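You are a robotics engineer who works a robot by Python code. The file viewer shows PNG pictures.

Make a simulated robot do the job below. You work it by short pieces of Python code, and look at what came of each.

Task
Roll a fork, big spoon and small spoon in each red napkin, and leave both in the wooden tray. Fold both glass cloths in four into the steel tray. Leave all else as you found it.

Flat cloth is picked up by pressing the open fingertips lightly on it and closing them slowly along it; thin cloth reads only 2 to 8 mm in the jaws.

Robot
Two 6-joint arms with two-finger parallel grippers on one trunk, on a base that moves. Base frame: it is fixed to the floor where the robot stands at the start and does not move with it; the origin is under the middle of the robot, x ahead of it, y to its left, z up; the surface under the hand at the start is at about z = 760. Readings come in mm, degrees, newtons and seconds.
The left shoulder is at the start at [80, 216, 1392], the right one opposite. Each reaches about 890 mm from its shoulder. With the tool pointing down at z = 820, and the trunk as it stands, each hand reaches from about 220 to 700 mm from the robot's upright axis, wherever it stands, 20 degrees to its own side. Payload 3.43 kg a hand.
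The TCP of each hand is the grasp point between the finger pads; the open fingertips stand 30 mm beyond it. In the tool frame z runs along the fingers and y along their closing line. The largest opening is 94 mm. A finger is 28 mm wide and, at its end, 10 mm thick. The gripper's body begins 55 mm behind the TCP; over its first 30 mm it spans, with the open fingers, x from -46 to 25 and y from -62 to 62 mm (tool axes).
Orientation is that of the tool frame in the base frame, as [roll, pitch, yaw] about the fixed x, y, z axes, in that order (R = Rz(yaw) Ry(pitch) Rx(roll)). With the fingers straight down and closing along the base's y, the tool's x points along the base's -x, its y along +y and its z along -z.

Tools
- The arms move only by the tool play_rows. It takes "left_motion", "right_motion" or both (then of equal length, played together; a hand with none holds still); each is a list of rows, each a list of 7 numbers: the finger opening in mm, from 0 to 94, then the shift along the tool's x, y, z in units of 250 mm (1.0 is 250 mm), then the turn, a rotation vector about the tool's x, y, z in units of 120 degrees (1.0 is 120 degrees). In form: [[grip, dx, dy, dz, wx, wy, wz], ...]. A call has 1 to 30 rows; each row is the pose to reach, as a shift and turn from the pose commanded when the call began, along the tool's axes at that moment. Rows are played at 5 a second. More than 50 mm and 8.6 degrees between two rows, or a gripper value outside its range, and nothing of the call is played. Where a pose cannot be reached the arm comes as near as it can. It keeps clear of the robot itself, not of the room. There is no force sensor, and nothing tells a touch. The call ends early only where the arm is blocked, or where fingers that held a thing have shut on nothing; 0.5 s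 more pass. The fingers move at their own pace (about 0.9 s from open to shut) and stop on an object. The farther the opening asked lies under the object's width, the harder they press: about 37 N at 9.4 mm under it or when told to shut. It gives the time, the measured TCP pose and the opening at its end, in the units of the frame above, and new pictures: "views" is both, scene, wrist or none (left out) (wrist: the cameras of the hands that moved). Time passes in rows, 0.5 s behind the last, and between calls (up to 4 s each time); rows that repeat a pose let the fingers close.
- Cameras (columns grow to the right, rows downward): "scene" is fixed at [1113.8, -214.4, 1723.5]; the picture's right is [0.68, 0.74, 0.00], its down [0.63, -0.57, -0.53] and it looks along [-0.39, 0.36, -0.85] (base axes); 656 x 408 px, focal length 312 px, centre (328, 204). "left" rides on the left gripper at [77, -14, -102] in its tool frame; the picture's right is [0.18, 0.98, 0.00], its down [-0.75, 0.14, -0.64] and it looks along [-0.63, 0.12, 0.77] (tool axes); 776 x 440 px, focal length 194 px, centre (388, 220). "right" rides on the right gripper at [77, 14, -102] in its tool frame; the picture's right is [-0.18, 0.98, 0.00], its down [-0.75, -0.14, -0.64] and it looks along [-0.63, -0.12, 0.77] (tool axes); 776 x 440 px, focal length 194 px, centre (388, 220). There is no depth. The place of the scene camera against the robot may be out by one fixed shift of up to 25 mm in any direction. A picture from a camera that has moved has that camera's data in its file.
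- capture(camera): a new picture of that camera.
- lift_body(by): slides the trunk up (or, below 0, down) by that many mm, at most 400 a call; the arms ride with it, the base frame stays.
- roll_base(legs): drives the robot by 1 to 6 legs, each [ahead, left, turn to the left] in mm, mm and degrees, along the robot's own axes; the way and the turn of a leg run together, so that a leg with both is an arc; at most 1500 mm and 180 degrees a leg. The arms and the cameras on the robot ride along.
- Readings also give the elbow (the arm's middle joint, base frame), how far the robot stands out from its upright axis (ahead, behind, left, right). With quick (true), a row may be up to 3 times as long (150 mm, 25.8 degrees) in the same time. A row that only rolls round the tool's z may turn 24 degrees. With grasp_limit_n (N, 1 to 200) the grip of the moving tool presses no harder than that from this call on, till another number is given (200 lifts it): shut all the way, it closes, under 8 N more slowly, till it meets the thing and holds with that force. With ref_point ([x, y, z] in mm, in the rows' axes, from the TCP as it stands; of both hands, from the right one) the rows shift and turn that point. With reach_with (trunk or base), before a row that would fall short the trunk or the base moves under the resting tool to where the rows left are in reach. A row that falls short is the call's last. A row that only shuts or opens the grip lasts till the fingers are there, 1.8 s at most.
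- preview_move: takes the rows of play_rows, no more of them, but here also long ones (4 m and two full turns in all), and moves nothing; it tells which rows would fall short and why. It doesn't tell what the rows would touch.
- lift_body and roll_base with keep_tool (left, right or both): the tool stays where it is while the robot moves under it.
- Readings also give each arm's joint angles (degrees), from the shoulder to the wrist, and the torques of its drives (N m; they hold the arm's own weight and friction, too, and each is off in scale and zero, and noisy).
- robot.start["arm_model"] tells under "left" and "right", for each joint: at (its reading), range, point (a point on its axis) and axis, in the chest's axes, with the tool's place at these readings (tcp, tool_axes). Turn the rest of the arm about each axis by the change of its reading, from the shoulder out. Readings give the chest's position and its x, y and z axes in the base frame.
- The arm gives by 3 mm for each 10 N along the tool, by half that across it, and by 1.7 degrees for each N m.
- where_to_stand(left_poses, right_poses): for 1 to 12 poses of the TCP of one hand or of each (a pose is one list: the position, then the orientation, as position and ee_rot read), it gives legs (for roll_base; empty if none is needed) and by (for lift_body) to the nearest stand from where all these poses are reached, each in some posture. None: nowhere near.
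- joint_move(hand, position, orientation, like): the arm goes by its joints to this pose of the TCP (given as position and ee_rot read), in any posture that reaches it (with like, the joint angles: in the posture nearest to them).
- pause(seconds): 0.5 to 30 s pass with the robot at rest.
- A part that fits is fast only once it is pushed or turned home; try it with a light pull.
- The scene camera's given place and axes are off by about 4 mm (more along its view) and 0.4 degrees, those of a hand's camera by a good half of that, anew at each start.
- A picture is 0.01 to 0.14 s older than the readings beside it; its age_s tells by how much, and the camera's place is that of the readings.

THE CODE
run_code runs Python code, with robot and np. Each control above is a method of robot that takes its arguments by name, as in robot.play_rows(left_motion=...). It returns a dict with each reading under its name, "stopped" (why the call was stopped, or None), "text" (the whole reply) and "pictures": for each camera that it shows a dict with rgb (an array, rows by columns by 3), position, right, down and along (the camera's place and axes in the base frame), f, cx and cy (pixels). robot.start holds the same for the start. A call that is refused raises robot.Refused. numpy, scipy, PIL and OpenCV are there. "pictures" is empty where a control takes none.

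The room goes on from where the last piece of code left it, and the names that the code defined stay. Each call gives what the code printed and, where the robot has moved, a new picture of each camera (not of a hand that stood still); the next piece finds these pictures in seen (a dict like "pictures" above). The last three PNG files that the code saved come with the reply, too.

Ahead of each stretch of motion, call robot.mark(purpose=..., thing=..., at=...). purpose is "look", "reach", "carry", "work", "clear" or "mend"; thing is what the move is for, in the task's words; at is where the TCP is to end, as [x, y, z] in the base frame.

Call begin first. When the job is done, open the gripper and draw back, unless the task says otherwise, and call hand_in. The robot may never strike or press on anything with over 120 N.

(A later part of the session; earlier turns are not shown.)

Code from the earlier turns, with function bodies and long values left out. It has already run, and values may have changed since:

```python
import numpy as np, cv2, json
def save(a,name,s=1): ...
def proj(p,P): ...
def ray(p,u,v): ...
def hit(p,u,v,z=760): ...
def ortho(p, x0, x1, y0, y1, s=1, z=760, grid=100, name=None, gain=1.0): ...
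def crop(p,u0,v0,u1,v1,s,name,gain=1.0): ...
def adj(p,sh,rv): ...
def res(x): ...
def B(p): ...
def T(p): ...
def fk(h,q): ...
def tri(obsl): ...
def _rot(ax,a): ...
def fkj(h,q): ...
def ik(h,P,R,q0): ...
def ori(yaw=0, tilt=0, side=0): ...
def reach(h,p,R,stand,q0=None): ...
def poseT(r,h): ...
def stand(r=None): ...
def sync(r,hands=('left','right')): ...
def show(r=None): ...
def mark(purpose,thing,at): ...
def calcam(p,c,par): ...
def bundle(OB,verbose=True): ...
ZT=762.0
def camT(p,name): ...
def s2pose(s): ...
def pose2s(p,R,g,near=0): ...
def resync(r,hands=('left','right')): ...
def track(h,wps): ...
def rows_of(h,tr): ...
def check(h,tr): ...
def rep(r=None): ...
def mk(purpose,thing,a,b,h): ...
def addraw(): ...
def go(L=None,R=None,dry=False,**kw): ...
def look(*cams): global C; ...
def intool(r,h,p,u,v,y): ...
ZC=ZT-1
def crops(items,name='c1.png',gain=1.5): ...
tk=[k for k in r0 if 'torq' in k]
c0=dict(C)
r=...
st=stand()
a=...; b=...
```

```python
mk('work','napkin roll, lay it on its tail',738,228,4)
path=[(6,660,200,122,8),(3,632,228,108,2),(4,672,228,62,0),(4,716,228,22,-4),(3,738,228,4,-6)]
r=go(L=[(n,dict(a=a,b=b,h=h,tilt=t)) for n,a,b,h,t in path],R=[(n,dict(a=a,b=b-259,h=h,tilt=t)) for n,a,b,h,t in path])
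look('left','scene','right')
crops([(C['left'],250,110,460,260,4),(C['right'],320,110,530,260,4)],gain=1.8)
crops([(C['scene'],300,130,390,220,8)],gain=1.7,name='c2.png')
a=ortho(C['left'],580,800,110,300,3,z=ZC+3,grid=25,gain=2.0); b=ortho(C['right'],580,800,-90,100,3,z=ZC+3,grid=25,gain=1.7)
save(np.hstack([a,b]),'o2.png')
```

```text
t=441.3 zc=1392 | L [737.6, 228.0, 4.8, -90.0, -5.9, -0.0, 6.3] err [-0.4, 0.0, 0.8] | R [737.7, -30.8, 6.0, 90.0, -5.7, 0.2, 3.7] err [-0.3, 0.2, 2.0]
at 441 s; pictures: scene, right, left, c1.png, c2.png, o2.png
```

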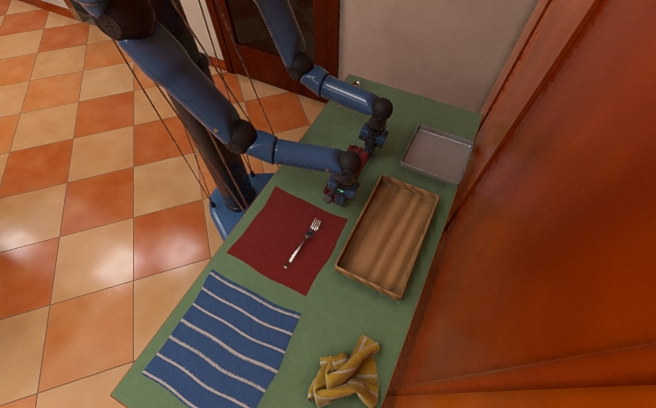

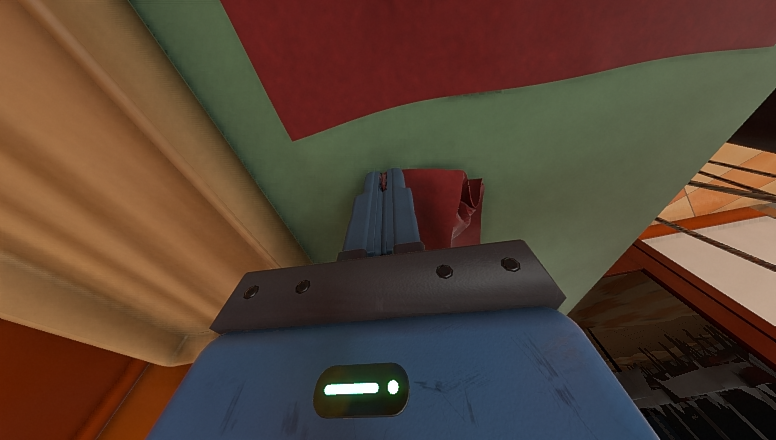

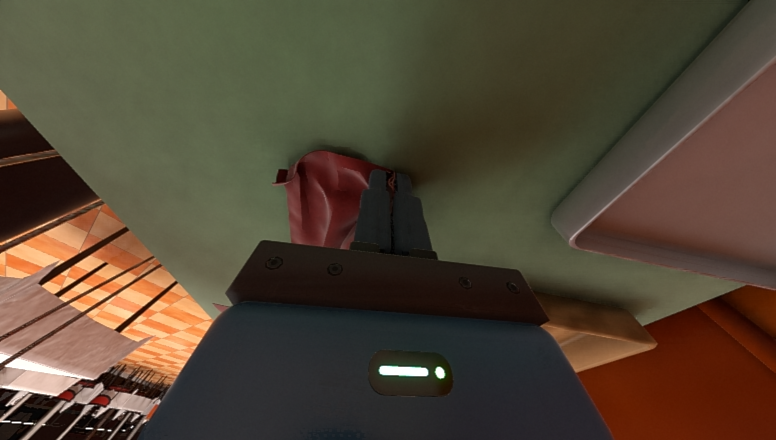

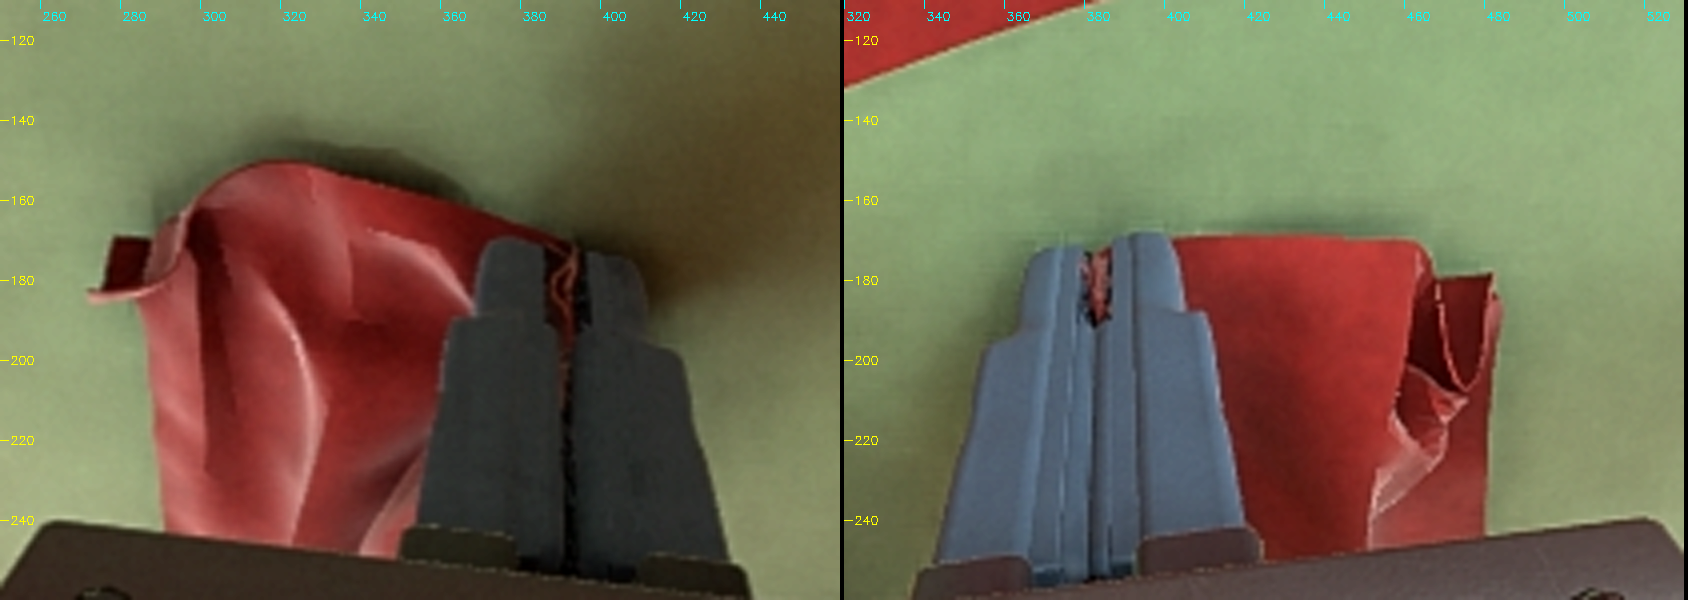

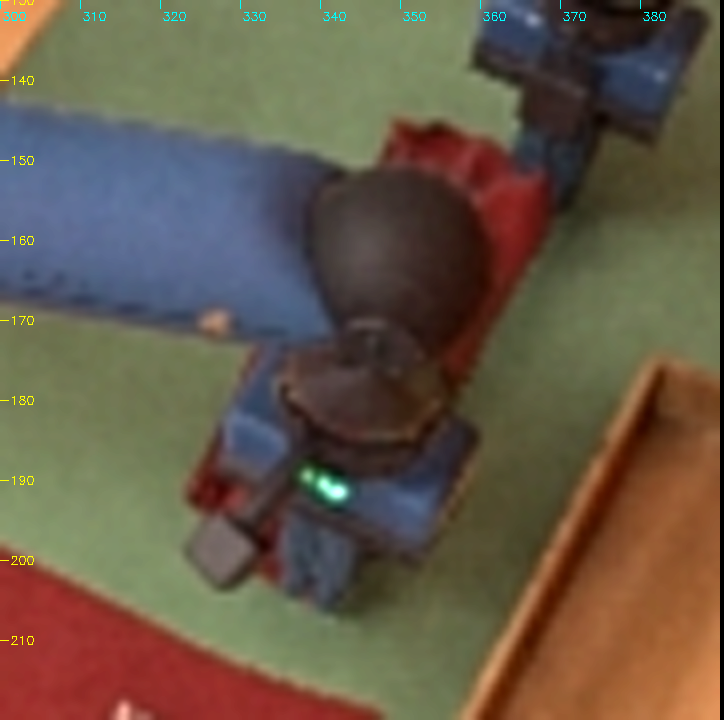

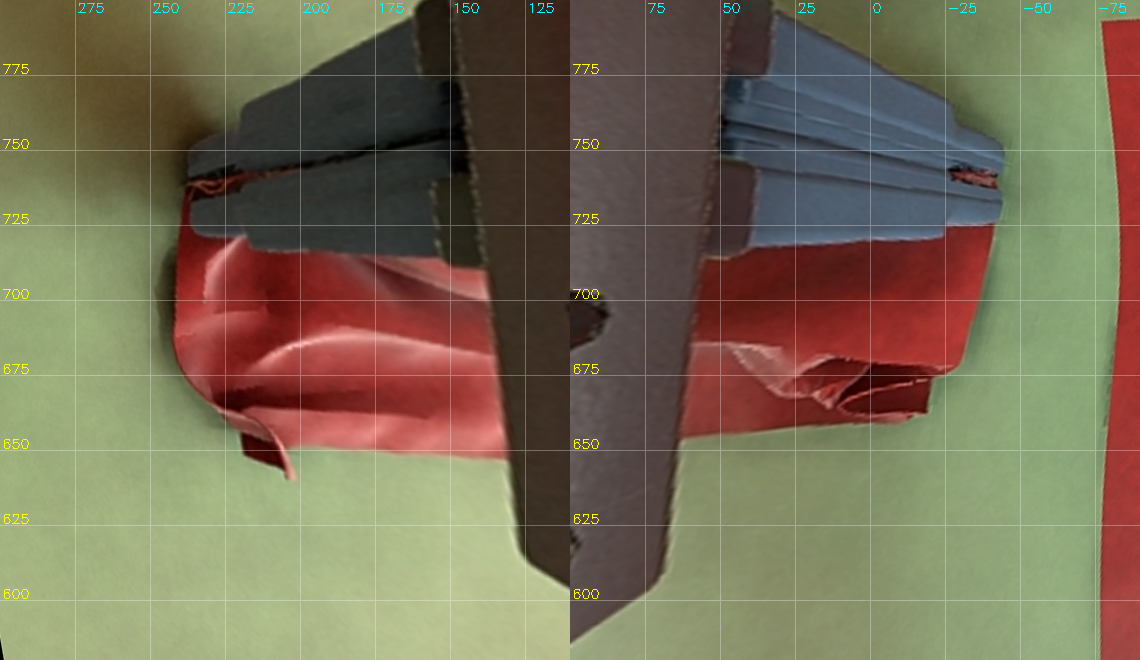

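```python
mk('reach','napkin roll, tail corners',670,212,45)
r=go(L=[(2,dict(g=26,h=7)),(3,dict(h=50,b=229,a=734)),(4,dict(a=672,b=205,h=52,tilt=0,g=42))],R=[(2,dict(g=26,h=7)),(3,dict(h=50,b=-32,a=734)),(4,dict(a=676,b=-5,h=52,tilt=0,g=42))])
look('left','scene','right')
crops([(C['left'],300,90,510,260,4),(C['right'],260,90,470,260,4)],gain=1.8)
crops([(C['scene'],300,130,390,220,8)],gain=1.7,name='c2.png')
a=ortho(C['left'],600,820,110,300,3,z=ZC+5,grid=25,gain=2.0); b=ortho(C['right'],600,820,-90,100,3,z=ZC+5,grid=25,gain=1.7)
save(np.hstack([a,b]),'o2.png')
```

```text
t=443.7 zc=1392 | L [672.2, 205.1, 52.3, -90.0, 0.2, 0.0, 42.5] err [0.2, 0.1, 0.3] | R [675.9, -4.7, 51.8, 90.0, -0.1, -0.1, 41.8] err [-0.1, 0.3, -0.2]
at 444 s; pictures: scene, right, left, c1.png, c2.png, o2.png
```

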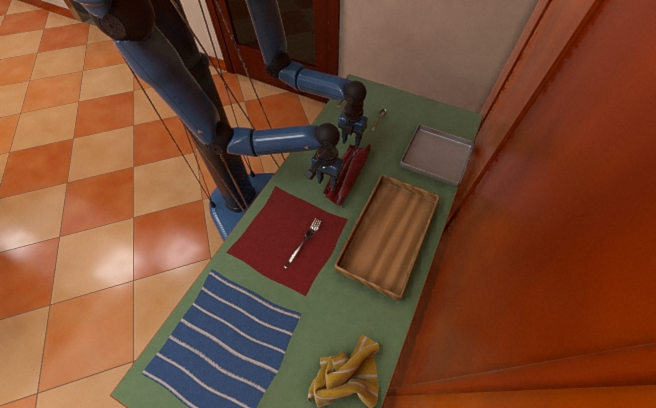

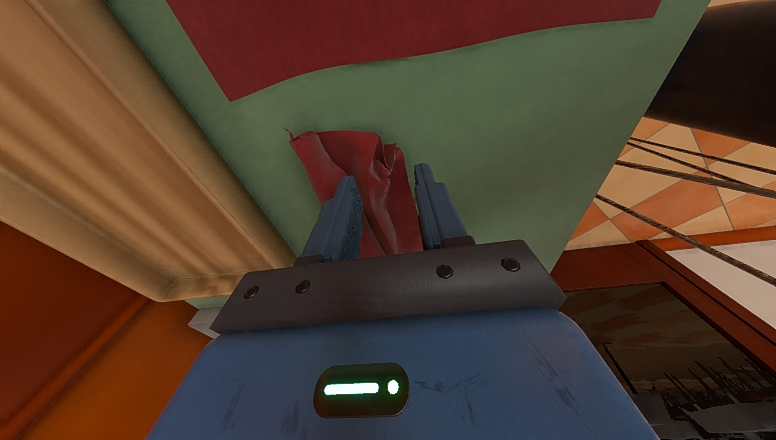

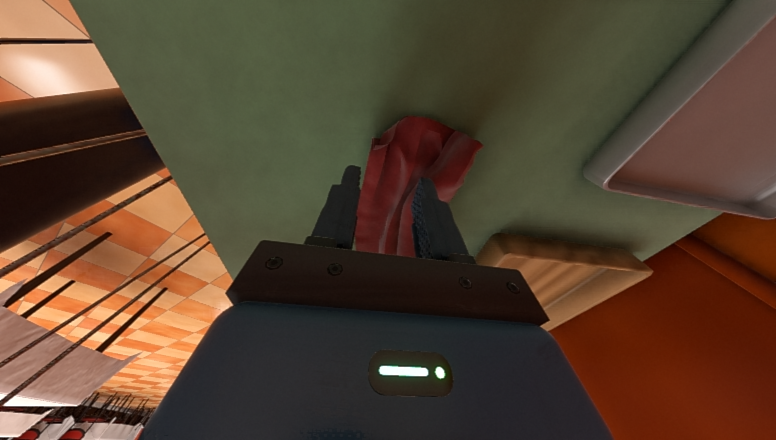

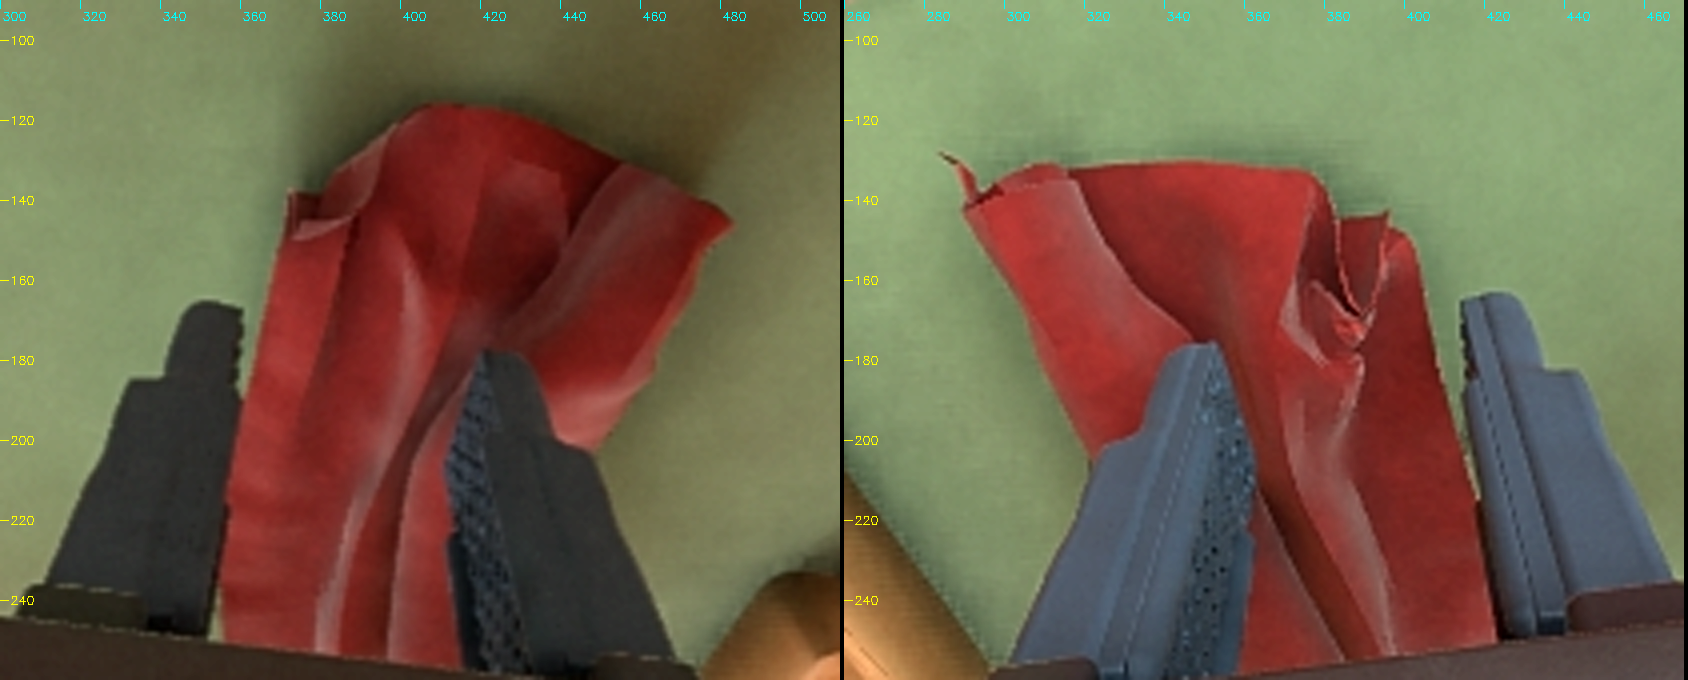

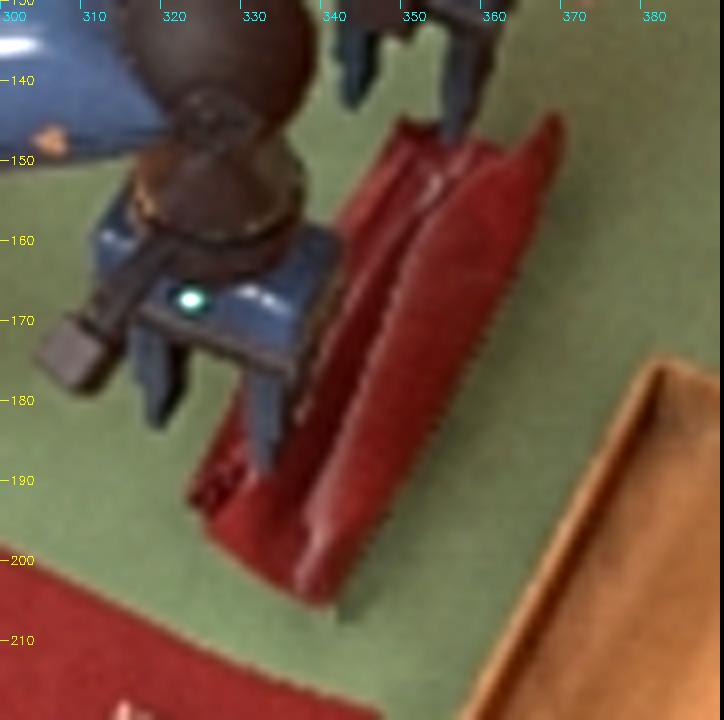

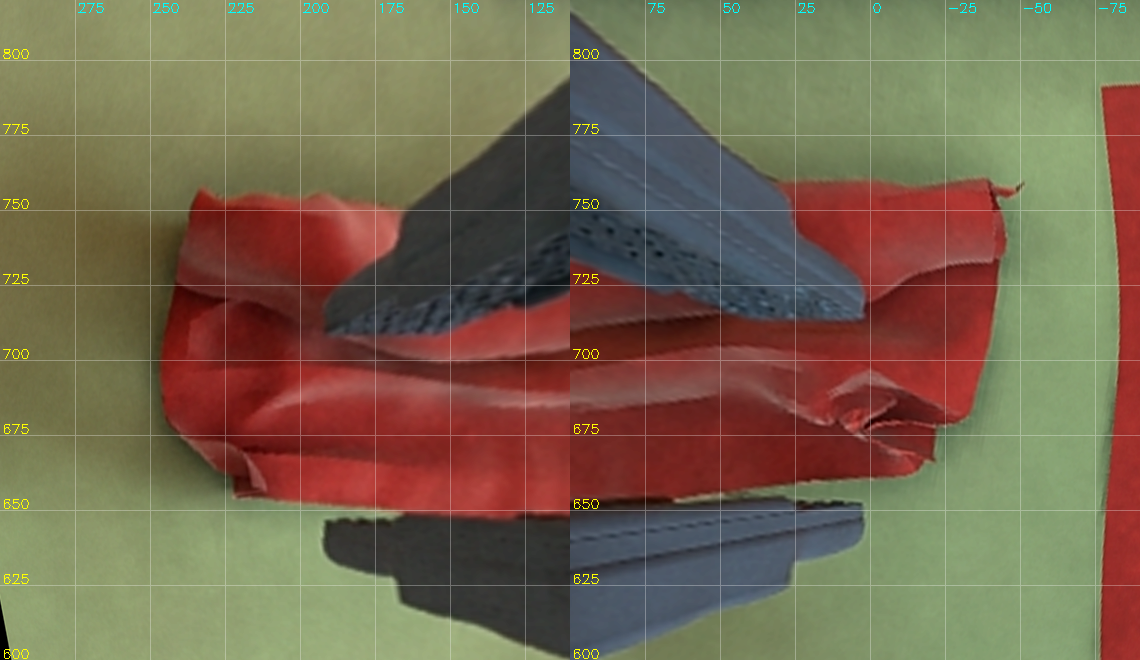

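```python
mk('reach','napkin roll, tail corners',662,215,-2.5)
r=go(L=[(3,dict(a=662,b=215,h=22,g=32)),(3,dict(h=-2.5))],R=[(3,dict(a=672,b=-10,h=24,g=34)),(3,dict(h=-2.5))])
mk('work','napkin roll, wrap the tail over',748,215,30)
r=go(L=[(2,dict(g=0))],R=[(2,dict(g=0))],grasp_limit_n=200)
assert r['left_grip_width']>1 and r['right_grip_width']>1
r=go(L=[(3,dict(a=673,h=28,tilt=-4)),(3,dict(a=706,h=46,tilt=-12)),(4,dict(a=746,h=33,tilt=-22))],
     R=[(3,dict(a=682,h=28,tilt=-4)),(3,dict(a=714,h=44,tilt=-12)),(4,dict(a=752,h=28,tilt=-22))])
look('left','scene','right')
crops([(C['left'],280,90,490,260,4),(C['right'],290,90,500,260,4)],gain=1.8)
a=ortho(C['left'],640,820,110,300,3,z=ZC+10,grid=25,gain=2.0); b=ortho(C['right'],640,820,-90,100,3,z=ZC+10,grid=25,gain=1.7)
save(np.hstack([a,b]),'o2.png')
```

```text
t=445.4 zc=1392 | L [661.9, 215.2, -1.1, -90.0, 0.2, 0.0, 31.4] err [-0.1, 0.2, 1.4] | R [672.3, -9.7, -1.1, 90.0, 0.2, 0.1, 34.0] err [0.3, 0.3, 1.4]
t=451.2 zc=1392 | L [662.3, 214.9, -1.0, -90.0, 0.4, -0.2, 6.7] err [0.3, -0.1, 1.5] | R [672.2, -9.6, -0.9, 90.0, 0.3, -0.1, 3.0] err [0.2, 0.4, 1.6]
t=453.7 zc=1392 | L [746.3, 215.2, 32.8, -89.9, -21.9, -0.3, 2.2] err [0.3, 0.2, -0.2] | R [751.8, -9.5, 28.0, 90.0, -21.8, -0.0, 3.0] err [-0.2, 0.5, 0.0]
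at 454 s; pictures: scene, right, left, c1.png, o2.png
```

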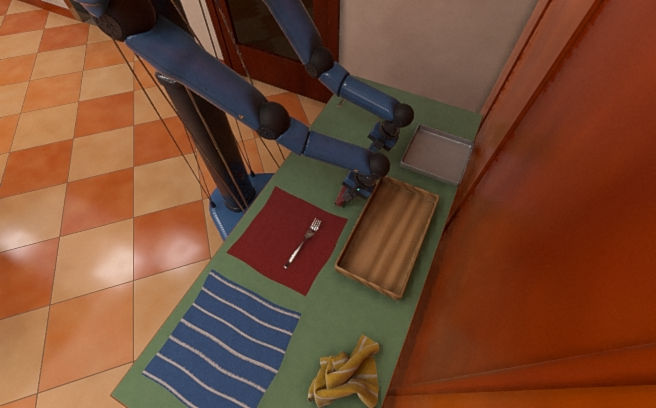

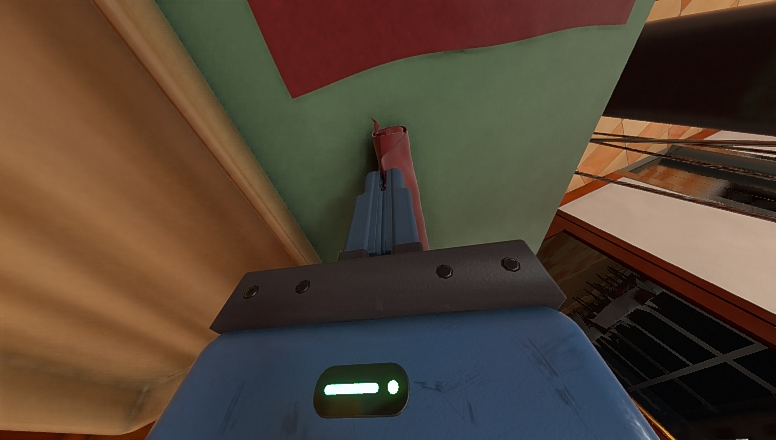

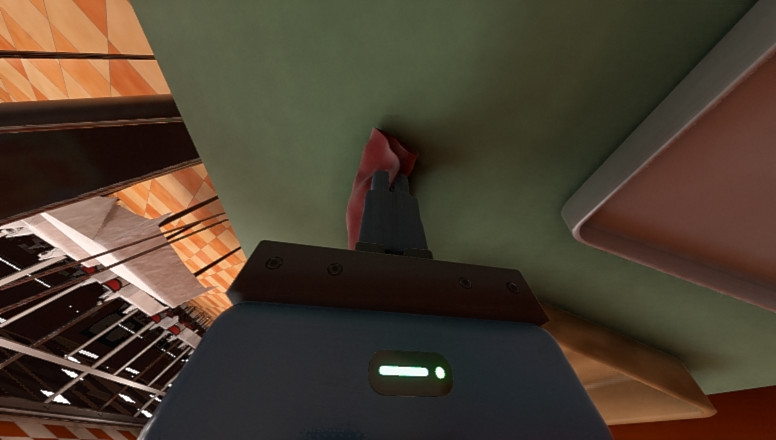

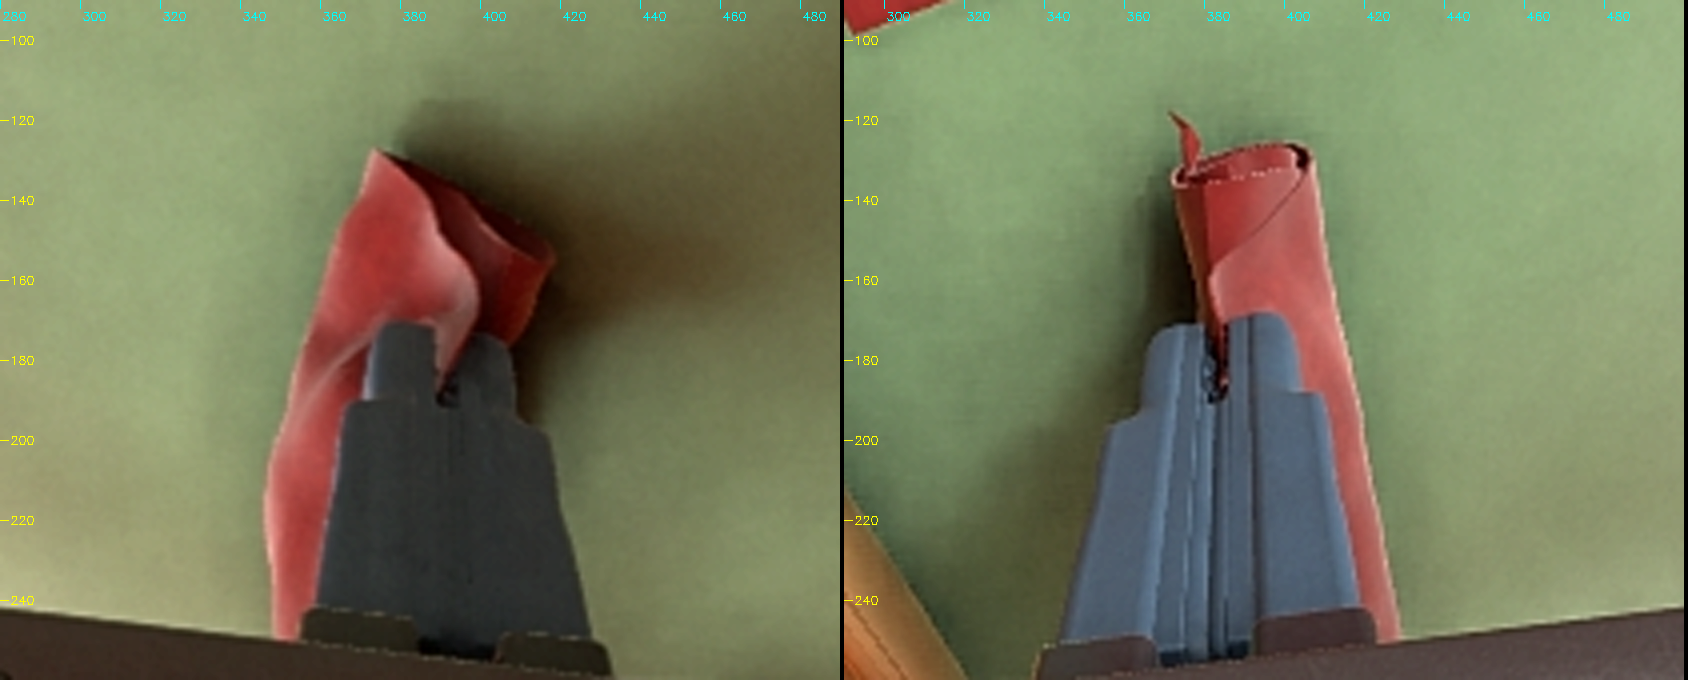

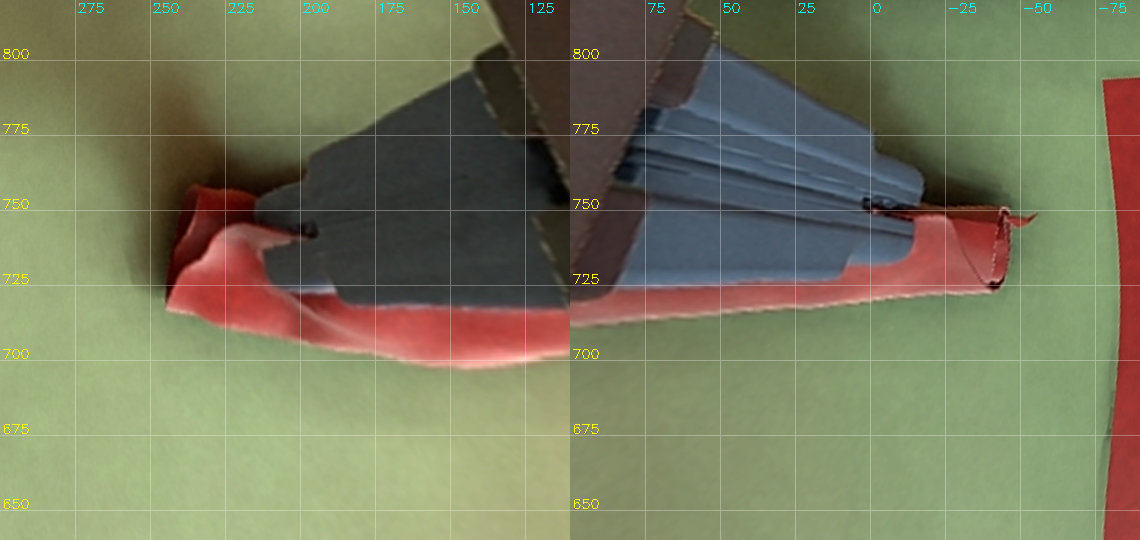

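```python
mk('work','napkin roll, wrap the tail over',762,216,24)
r=go(L=[(4,dict(a=762,h=24,b=216,tilt=-25)),(1,dict(g=18))],R=[(4,dict(a=769,h=17,b=-11,tilt=-25)),(1,dict(g=18))])
mk('reach','napkin roll, its ends',738,226,58)
r=go(L=[(3,dict(a=780,h=54,b=220,g=26,tilt=-20)),(5,dict(a=740,b=222,h=62,tilt=0,g=66))],R=[(3,dict(a=786,h=50,b=-14,g=26,tilt=-20)),(5,dict(a=740,b=-22,h=62,tilt=0,g=60))])
look('left','scene','right')
crops([(C['left'],290,90,500,260,4),(C['right'],280,90,490,260,4)],gain=1.8)
a=ortho(C['left'],660,820,110,300,3,z=ZC+10,grid=25,gain=2.0); b=ortho(C['right'],660,820,-90,100,3,z=ZC+10,grid=25,gain=1.7)
save(np.hstack([a,b]),'o2.png')
```

```text
right rows 5 step [7.4 1. ] margin ((np.float64(-19.5), 3, array([-17.,  46.,   0.,  20.,   7., -89., -75.])), 399)
Traceback (most recent call last):
  File "code118", line 2, in <module>
    r=go(L=[(4,dict(a=762,h=24,b=216,tilt=-25)),(1,dict(g=18))],R=[(4,dict(a=769,h=17,b=-11,tilt=-25)),(1,dict(g=18))])
  File "code17", line 17, in go
    return _go(W.get('left'),W.get('right'),dry=dry,**kw)
  File "code12", line 65, in go
    if not ok: raise RuntimeError('plan rejected, rows=%d'%n)
               ^^^^^^^^^^^^^^^^^^^^^^^^^^^^^^^^^^^^^^^^^^^^^^
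RuntimeError: plan rejected, rows=5
at 454 s; pictures: none, as the robot has not moved
```

```python
mk('work','napkin roll, wrap the tail over',762,216,24)
r=go(L=[(4,dict(a=762,h=24,b=216,tilt=-20)),(1,dict(g=18))],R=[(4,dict(a=769,h=17,b=-11,tilt=-14)),(1,dict(g=18))])
mk('reach','napkin roll, its ends',738,226,58)
r=go(L=[(3,dict(a=776,h=54,b=220,g=26,tilt=-12)),(5,dict(a=740,b=222,h=62,tilt=0,g=66))],R=[(3,dict(a=780,h=50,b=-14,g=26,tilt=-9)),(5,dict(a=740,b=-22,h=62,tilt=0,g=60))])
look('left','scene','right')
crops([(C['left'],290,90,500,260,4),(C['right'],280,90,490,260,4)],gain=1.8)
a=ortho(C['left'],660,820,110,300,3,z=ZC+10,grid=25,gain=2.0); b=ortho(C['right'],660,820,-90,100,3,z=ZC+10,grid=25,gain=1.7)
save(np.hstack([a,b]),'o2.png')
```

```text
t=455.3 zc=1392 | L [762.3, 216.0, 23.7, -89.9, -20.1, 0.1, 18.1] err [0.3, 0.0, -0.3] | R [769.1, -10.7, 17.2, 90.0, -13.9, -0.1, 17.8] err [0.1, 0.3, 0.2]
t=457.3 zc=1392 | L [739.2, 222.2, 62.1, -89.9, 0.2, -0.2, 66.2] err [-0.8, 0.2, 0.1] | R [740.0, -21.8, 62.6, 89.9, 0.2, -0.1, 59.9] err [-0.0, 0.2, 0.6]
at 457 s; pictures: scene, right, left, c1.png, o2.png
```

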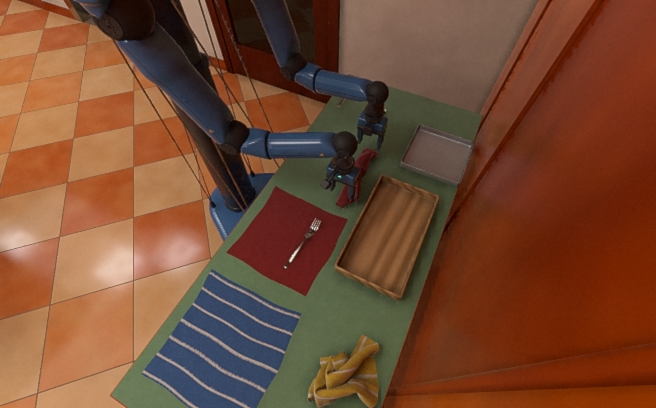

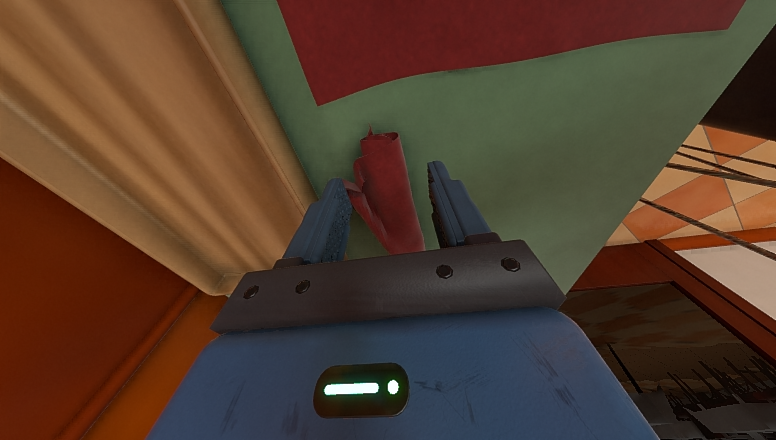

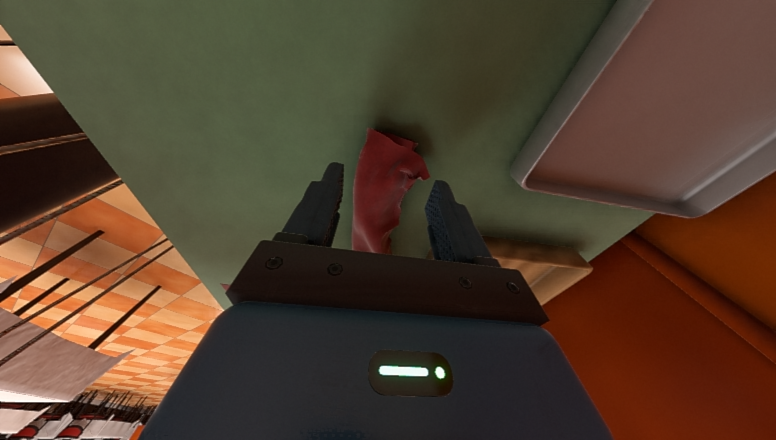

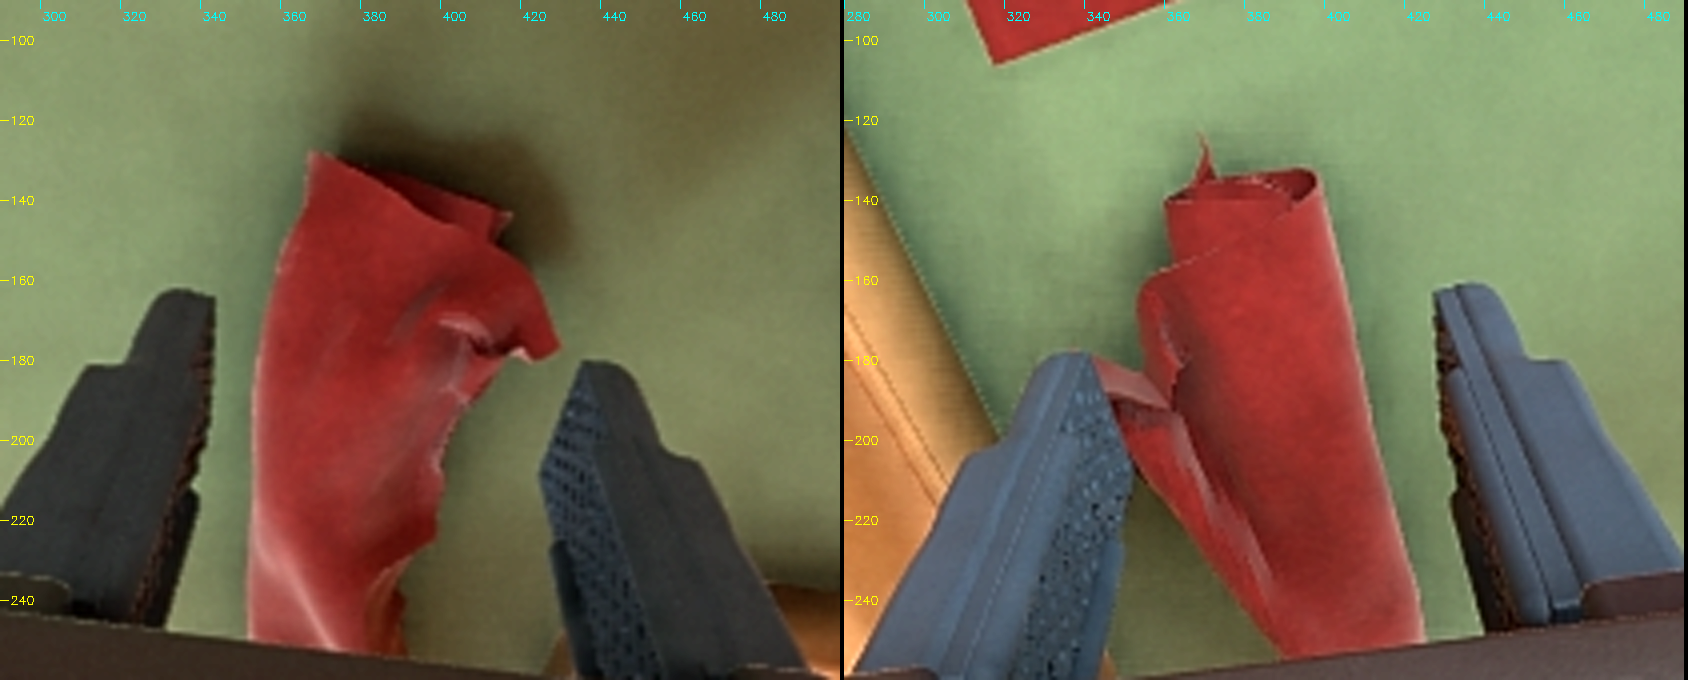

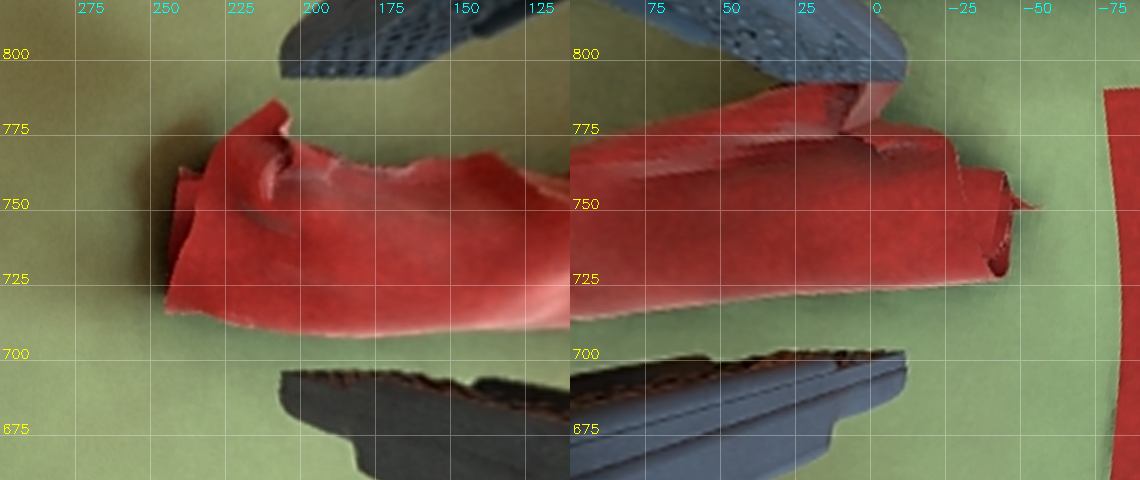

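```python
mk('reach','napkin roll, its ends',742,230,0.5)
r=go(L=[(3,dict(a=742,b=231,h=24,g=72)),(3,dict(h=0.5))],R=[(3,dict(a=747,b=-33,h=24,g=62)),(3,dict(h=0.5))])
r=go(L=[(1,dict(g=0,b=229))],R=[(1,dict(g=0,b=-31))],grasp_limit_n=30)
print(r['left_grip_width'],r['right_grip_width'])
look('left','right','scene'); 
crops([(C['left'],310,110,480,250,4),(C['right'],300,110,470,250,4)],gain=1.8)
for k in tk: print(k,np.round(r[k],2))
```

```text
t=459.0 zc=1392 | L [742.2, 231.0, 0.8, -89.9, 0.1, -0.2, 72.2] err [0.2, 0.0, 0.3] | R [747.6, -33.1, 0.9, 90.0, 0.1, -0.1, 63.3] err [0.6, -0.1, 0.4]
t=460.3 zc=1392 | L [741.9, 229.1, 0.2, -89.9, 0.0, -0.2, 31.8] err [-0.1, 0.1, -0.3] | R [746.9, -30.8, 1.2, 90.0, 0.0, -0.1, 22.9] err [-0.1, 0.2, 0.7]
31.8 22.9
left_joint torques [ 1.62 14.06  0.57  8.41 -0.04  0.1   0.29]
right_joint torques [-0.04 15.33 -1.73  6.07  0.   -0.14 -0.12]
at 461 s; pictures: scene, right, left, c1.png
```

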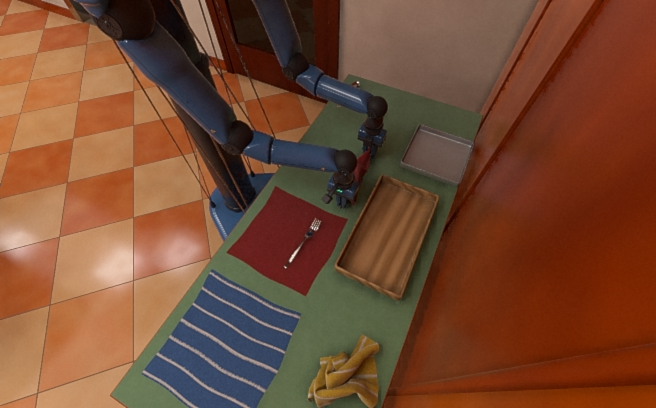

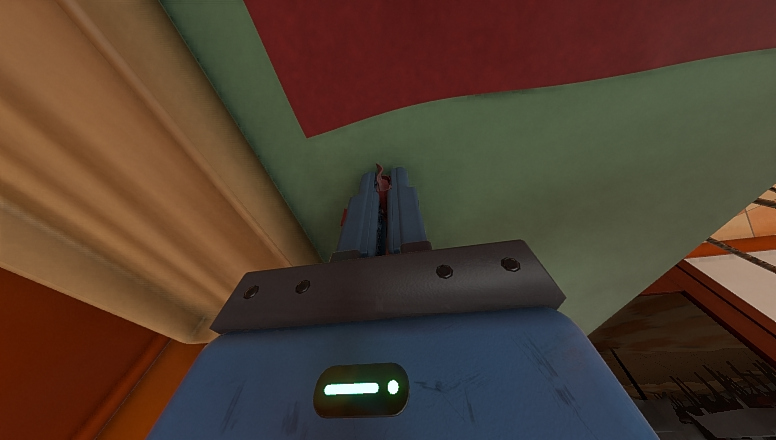

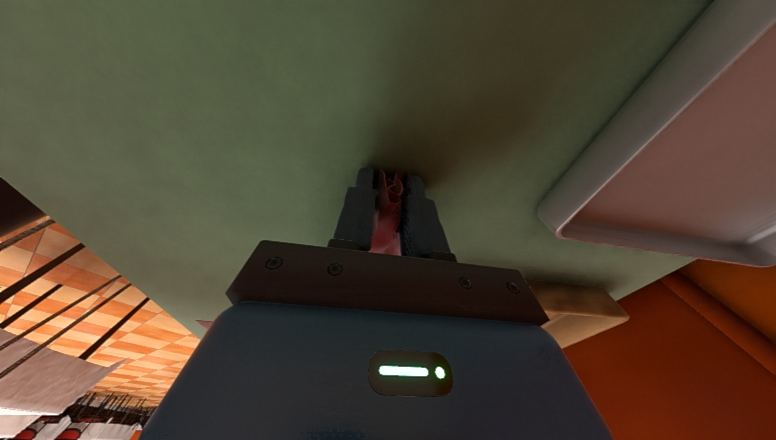

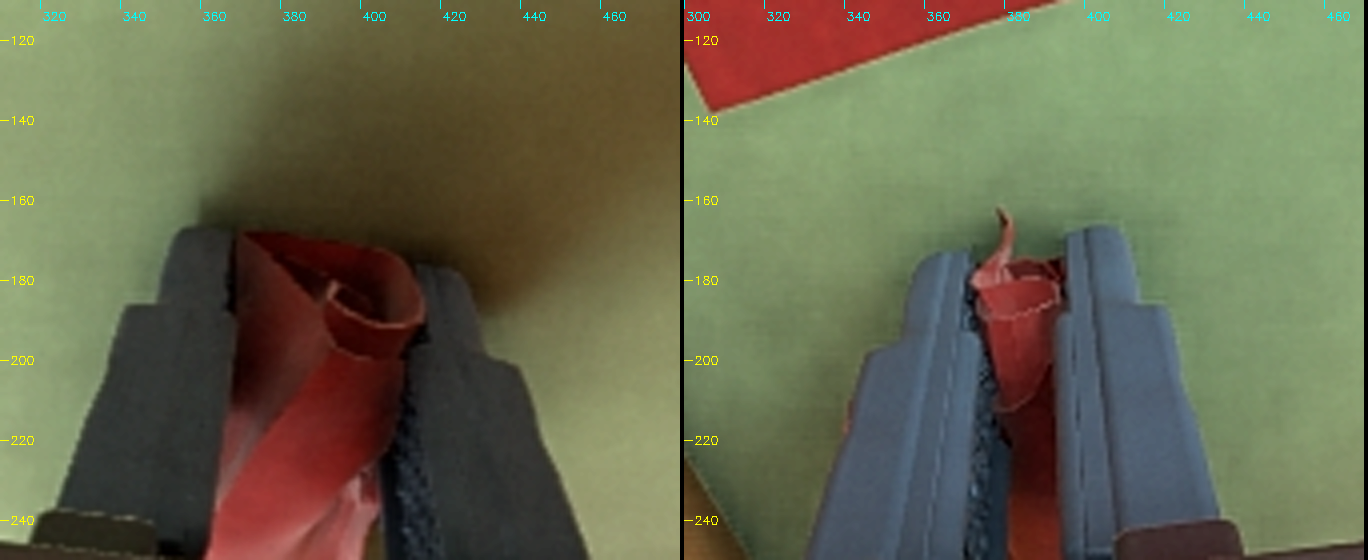

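```python
rr=robot.capture(camera='left'); print(rr.get('left_grip_width'),rr.get('right_grip_width'),rr['text'][:300])
look('left','right','scene'); 
crops([(C['left'],310,110,480,250,4),(C['right'],300,110,470,250,4)],gain=1.8)
crops([(C['scene'],320,130,400,220,8)],gain=1.7,name='c2.png')
```

```text
None None taken
at 461 s; pictures: c1.png, c2.png
```

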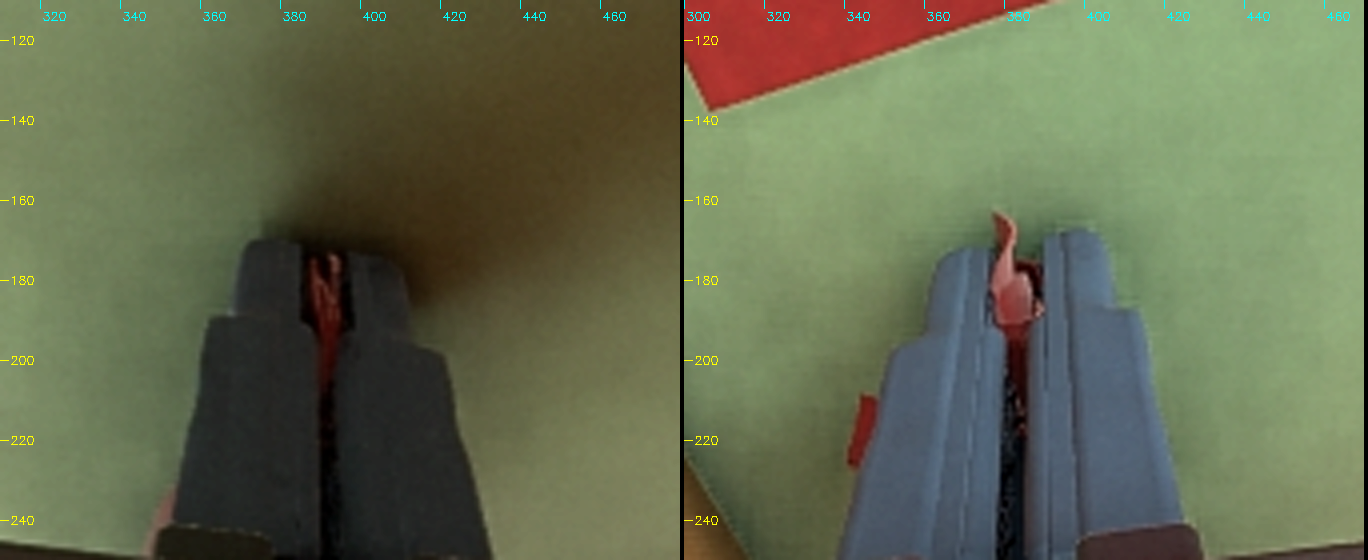

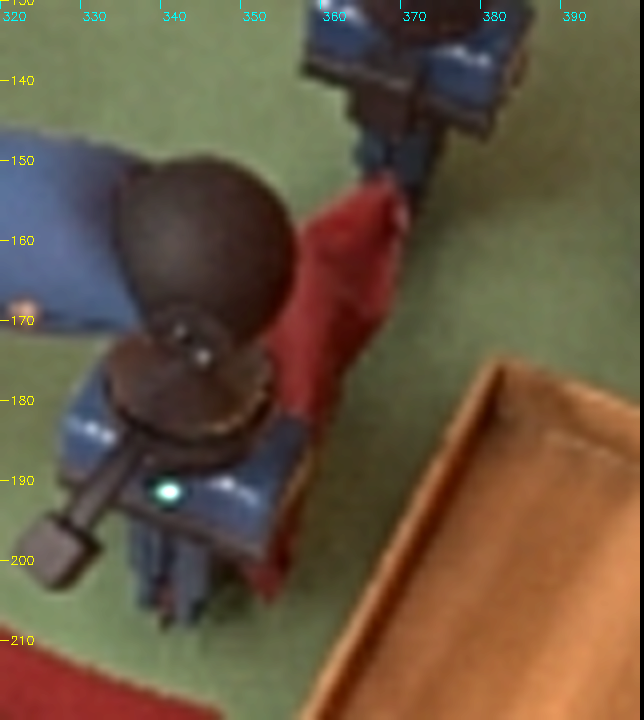

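```python
mk('carry','napkin roll into the wooden tray',880,72,10)
path=[(4,750,222,55,3),(4,800,150,82,8),(4,868,80,72,12),(4,880,72,30,12),(3,880,72,10,12)]
r=go(L=[(n,dict(a=a,b=b,h=h,tilt=t)) for n,a,b,h,t in path],R=[(n,dict(a=a+2,b=b-258,h=h,tilt=t)) for n,a,b,h,t in path])
for k in tk: print(k,np.round(r[k],2))
look('left','scene','right')
crops([(C['left'],290,110,500,260,4),(C['right'],280,110,490,260,4)],gain=1.6)
crops([(C['scene'],320,160,450,300,6)],gain=1.7,name='c2.png')
```

```text
t=465.6 zc=1392 | L [880.4, 71.9, 10.1, -89.9, 11.8, -0.1, 6.7] err [0.4, -0.1, 0.1] | R [882.0, -186.4, 10.5, 89.8, 11.9, -0.1, 7.4] err [-0.0, -0.4, 0.5]
left_joint torques [ 2.88 19.41  0.31  9.35 -0.06  0.12  0.14]
right_joint torques [-0.03 17.95 -1.18  6.07  0.04  0.   -0.13]
at 466 s; pictures: scene, right, left, c1.png, c2.png
```

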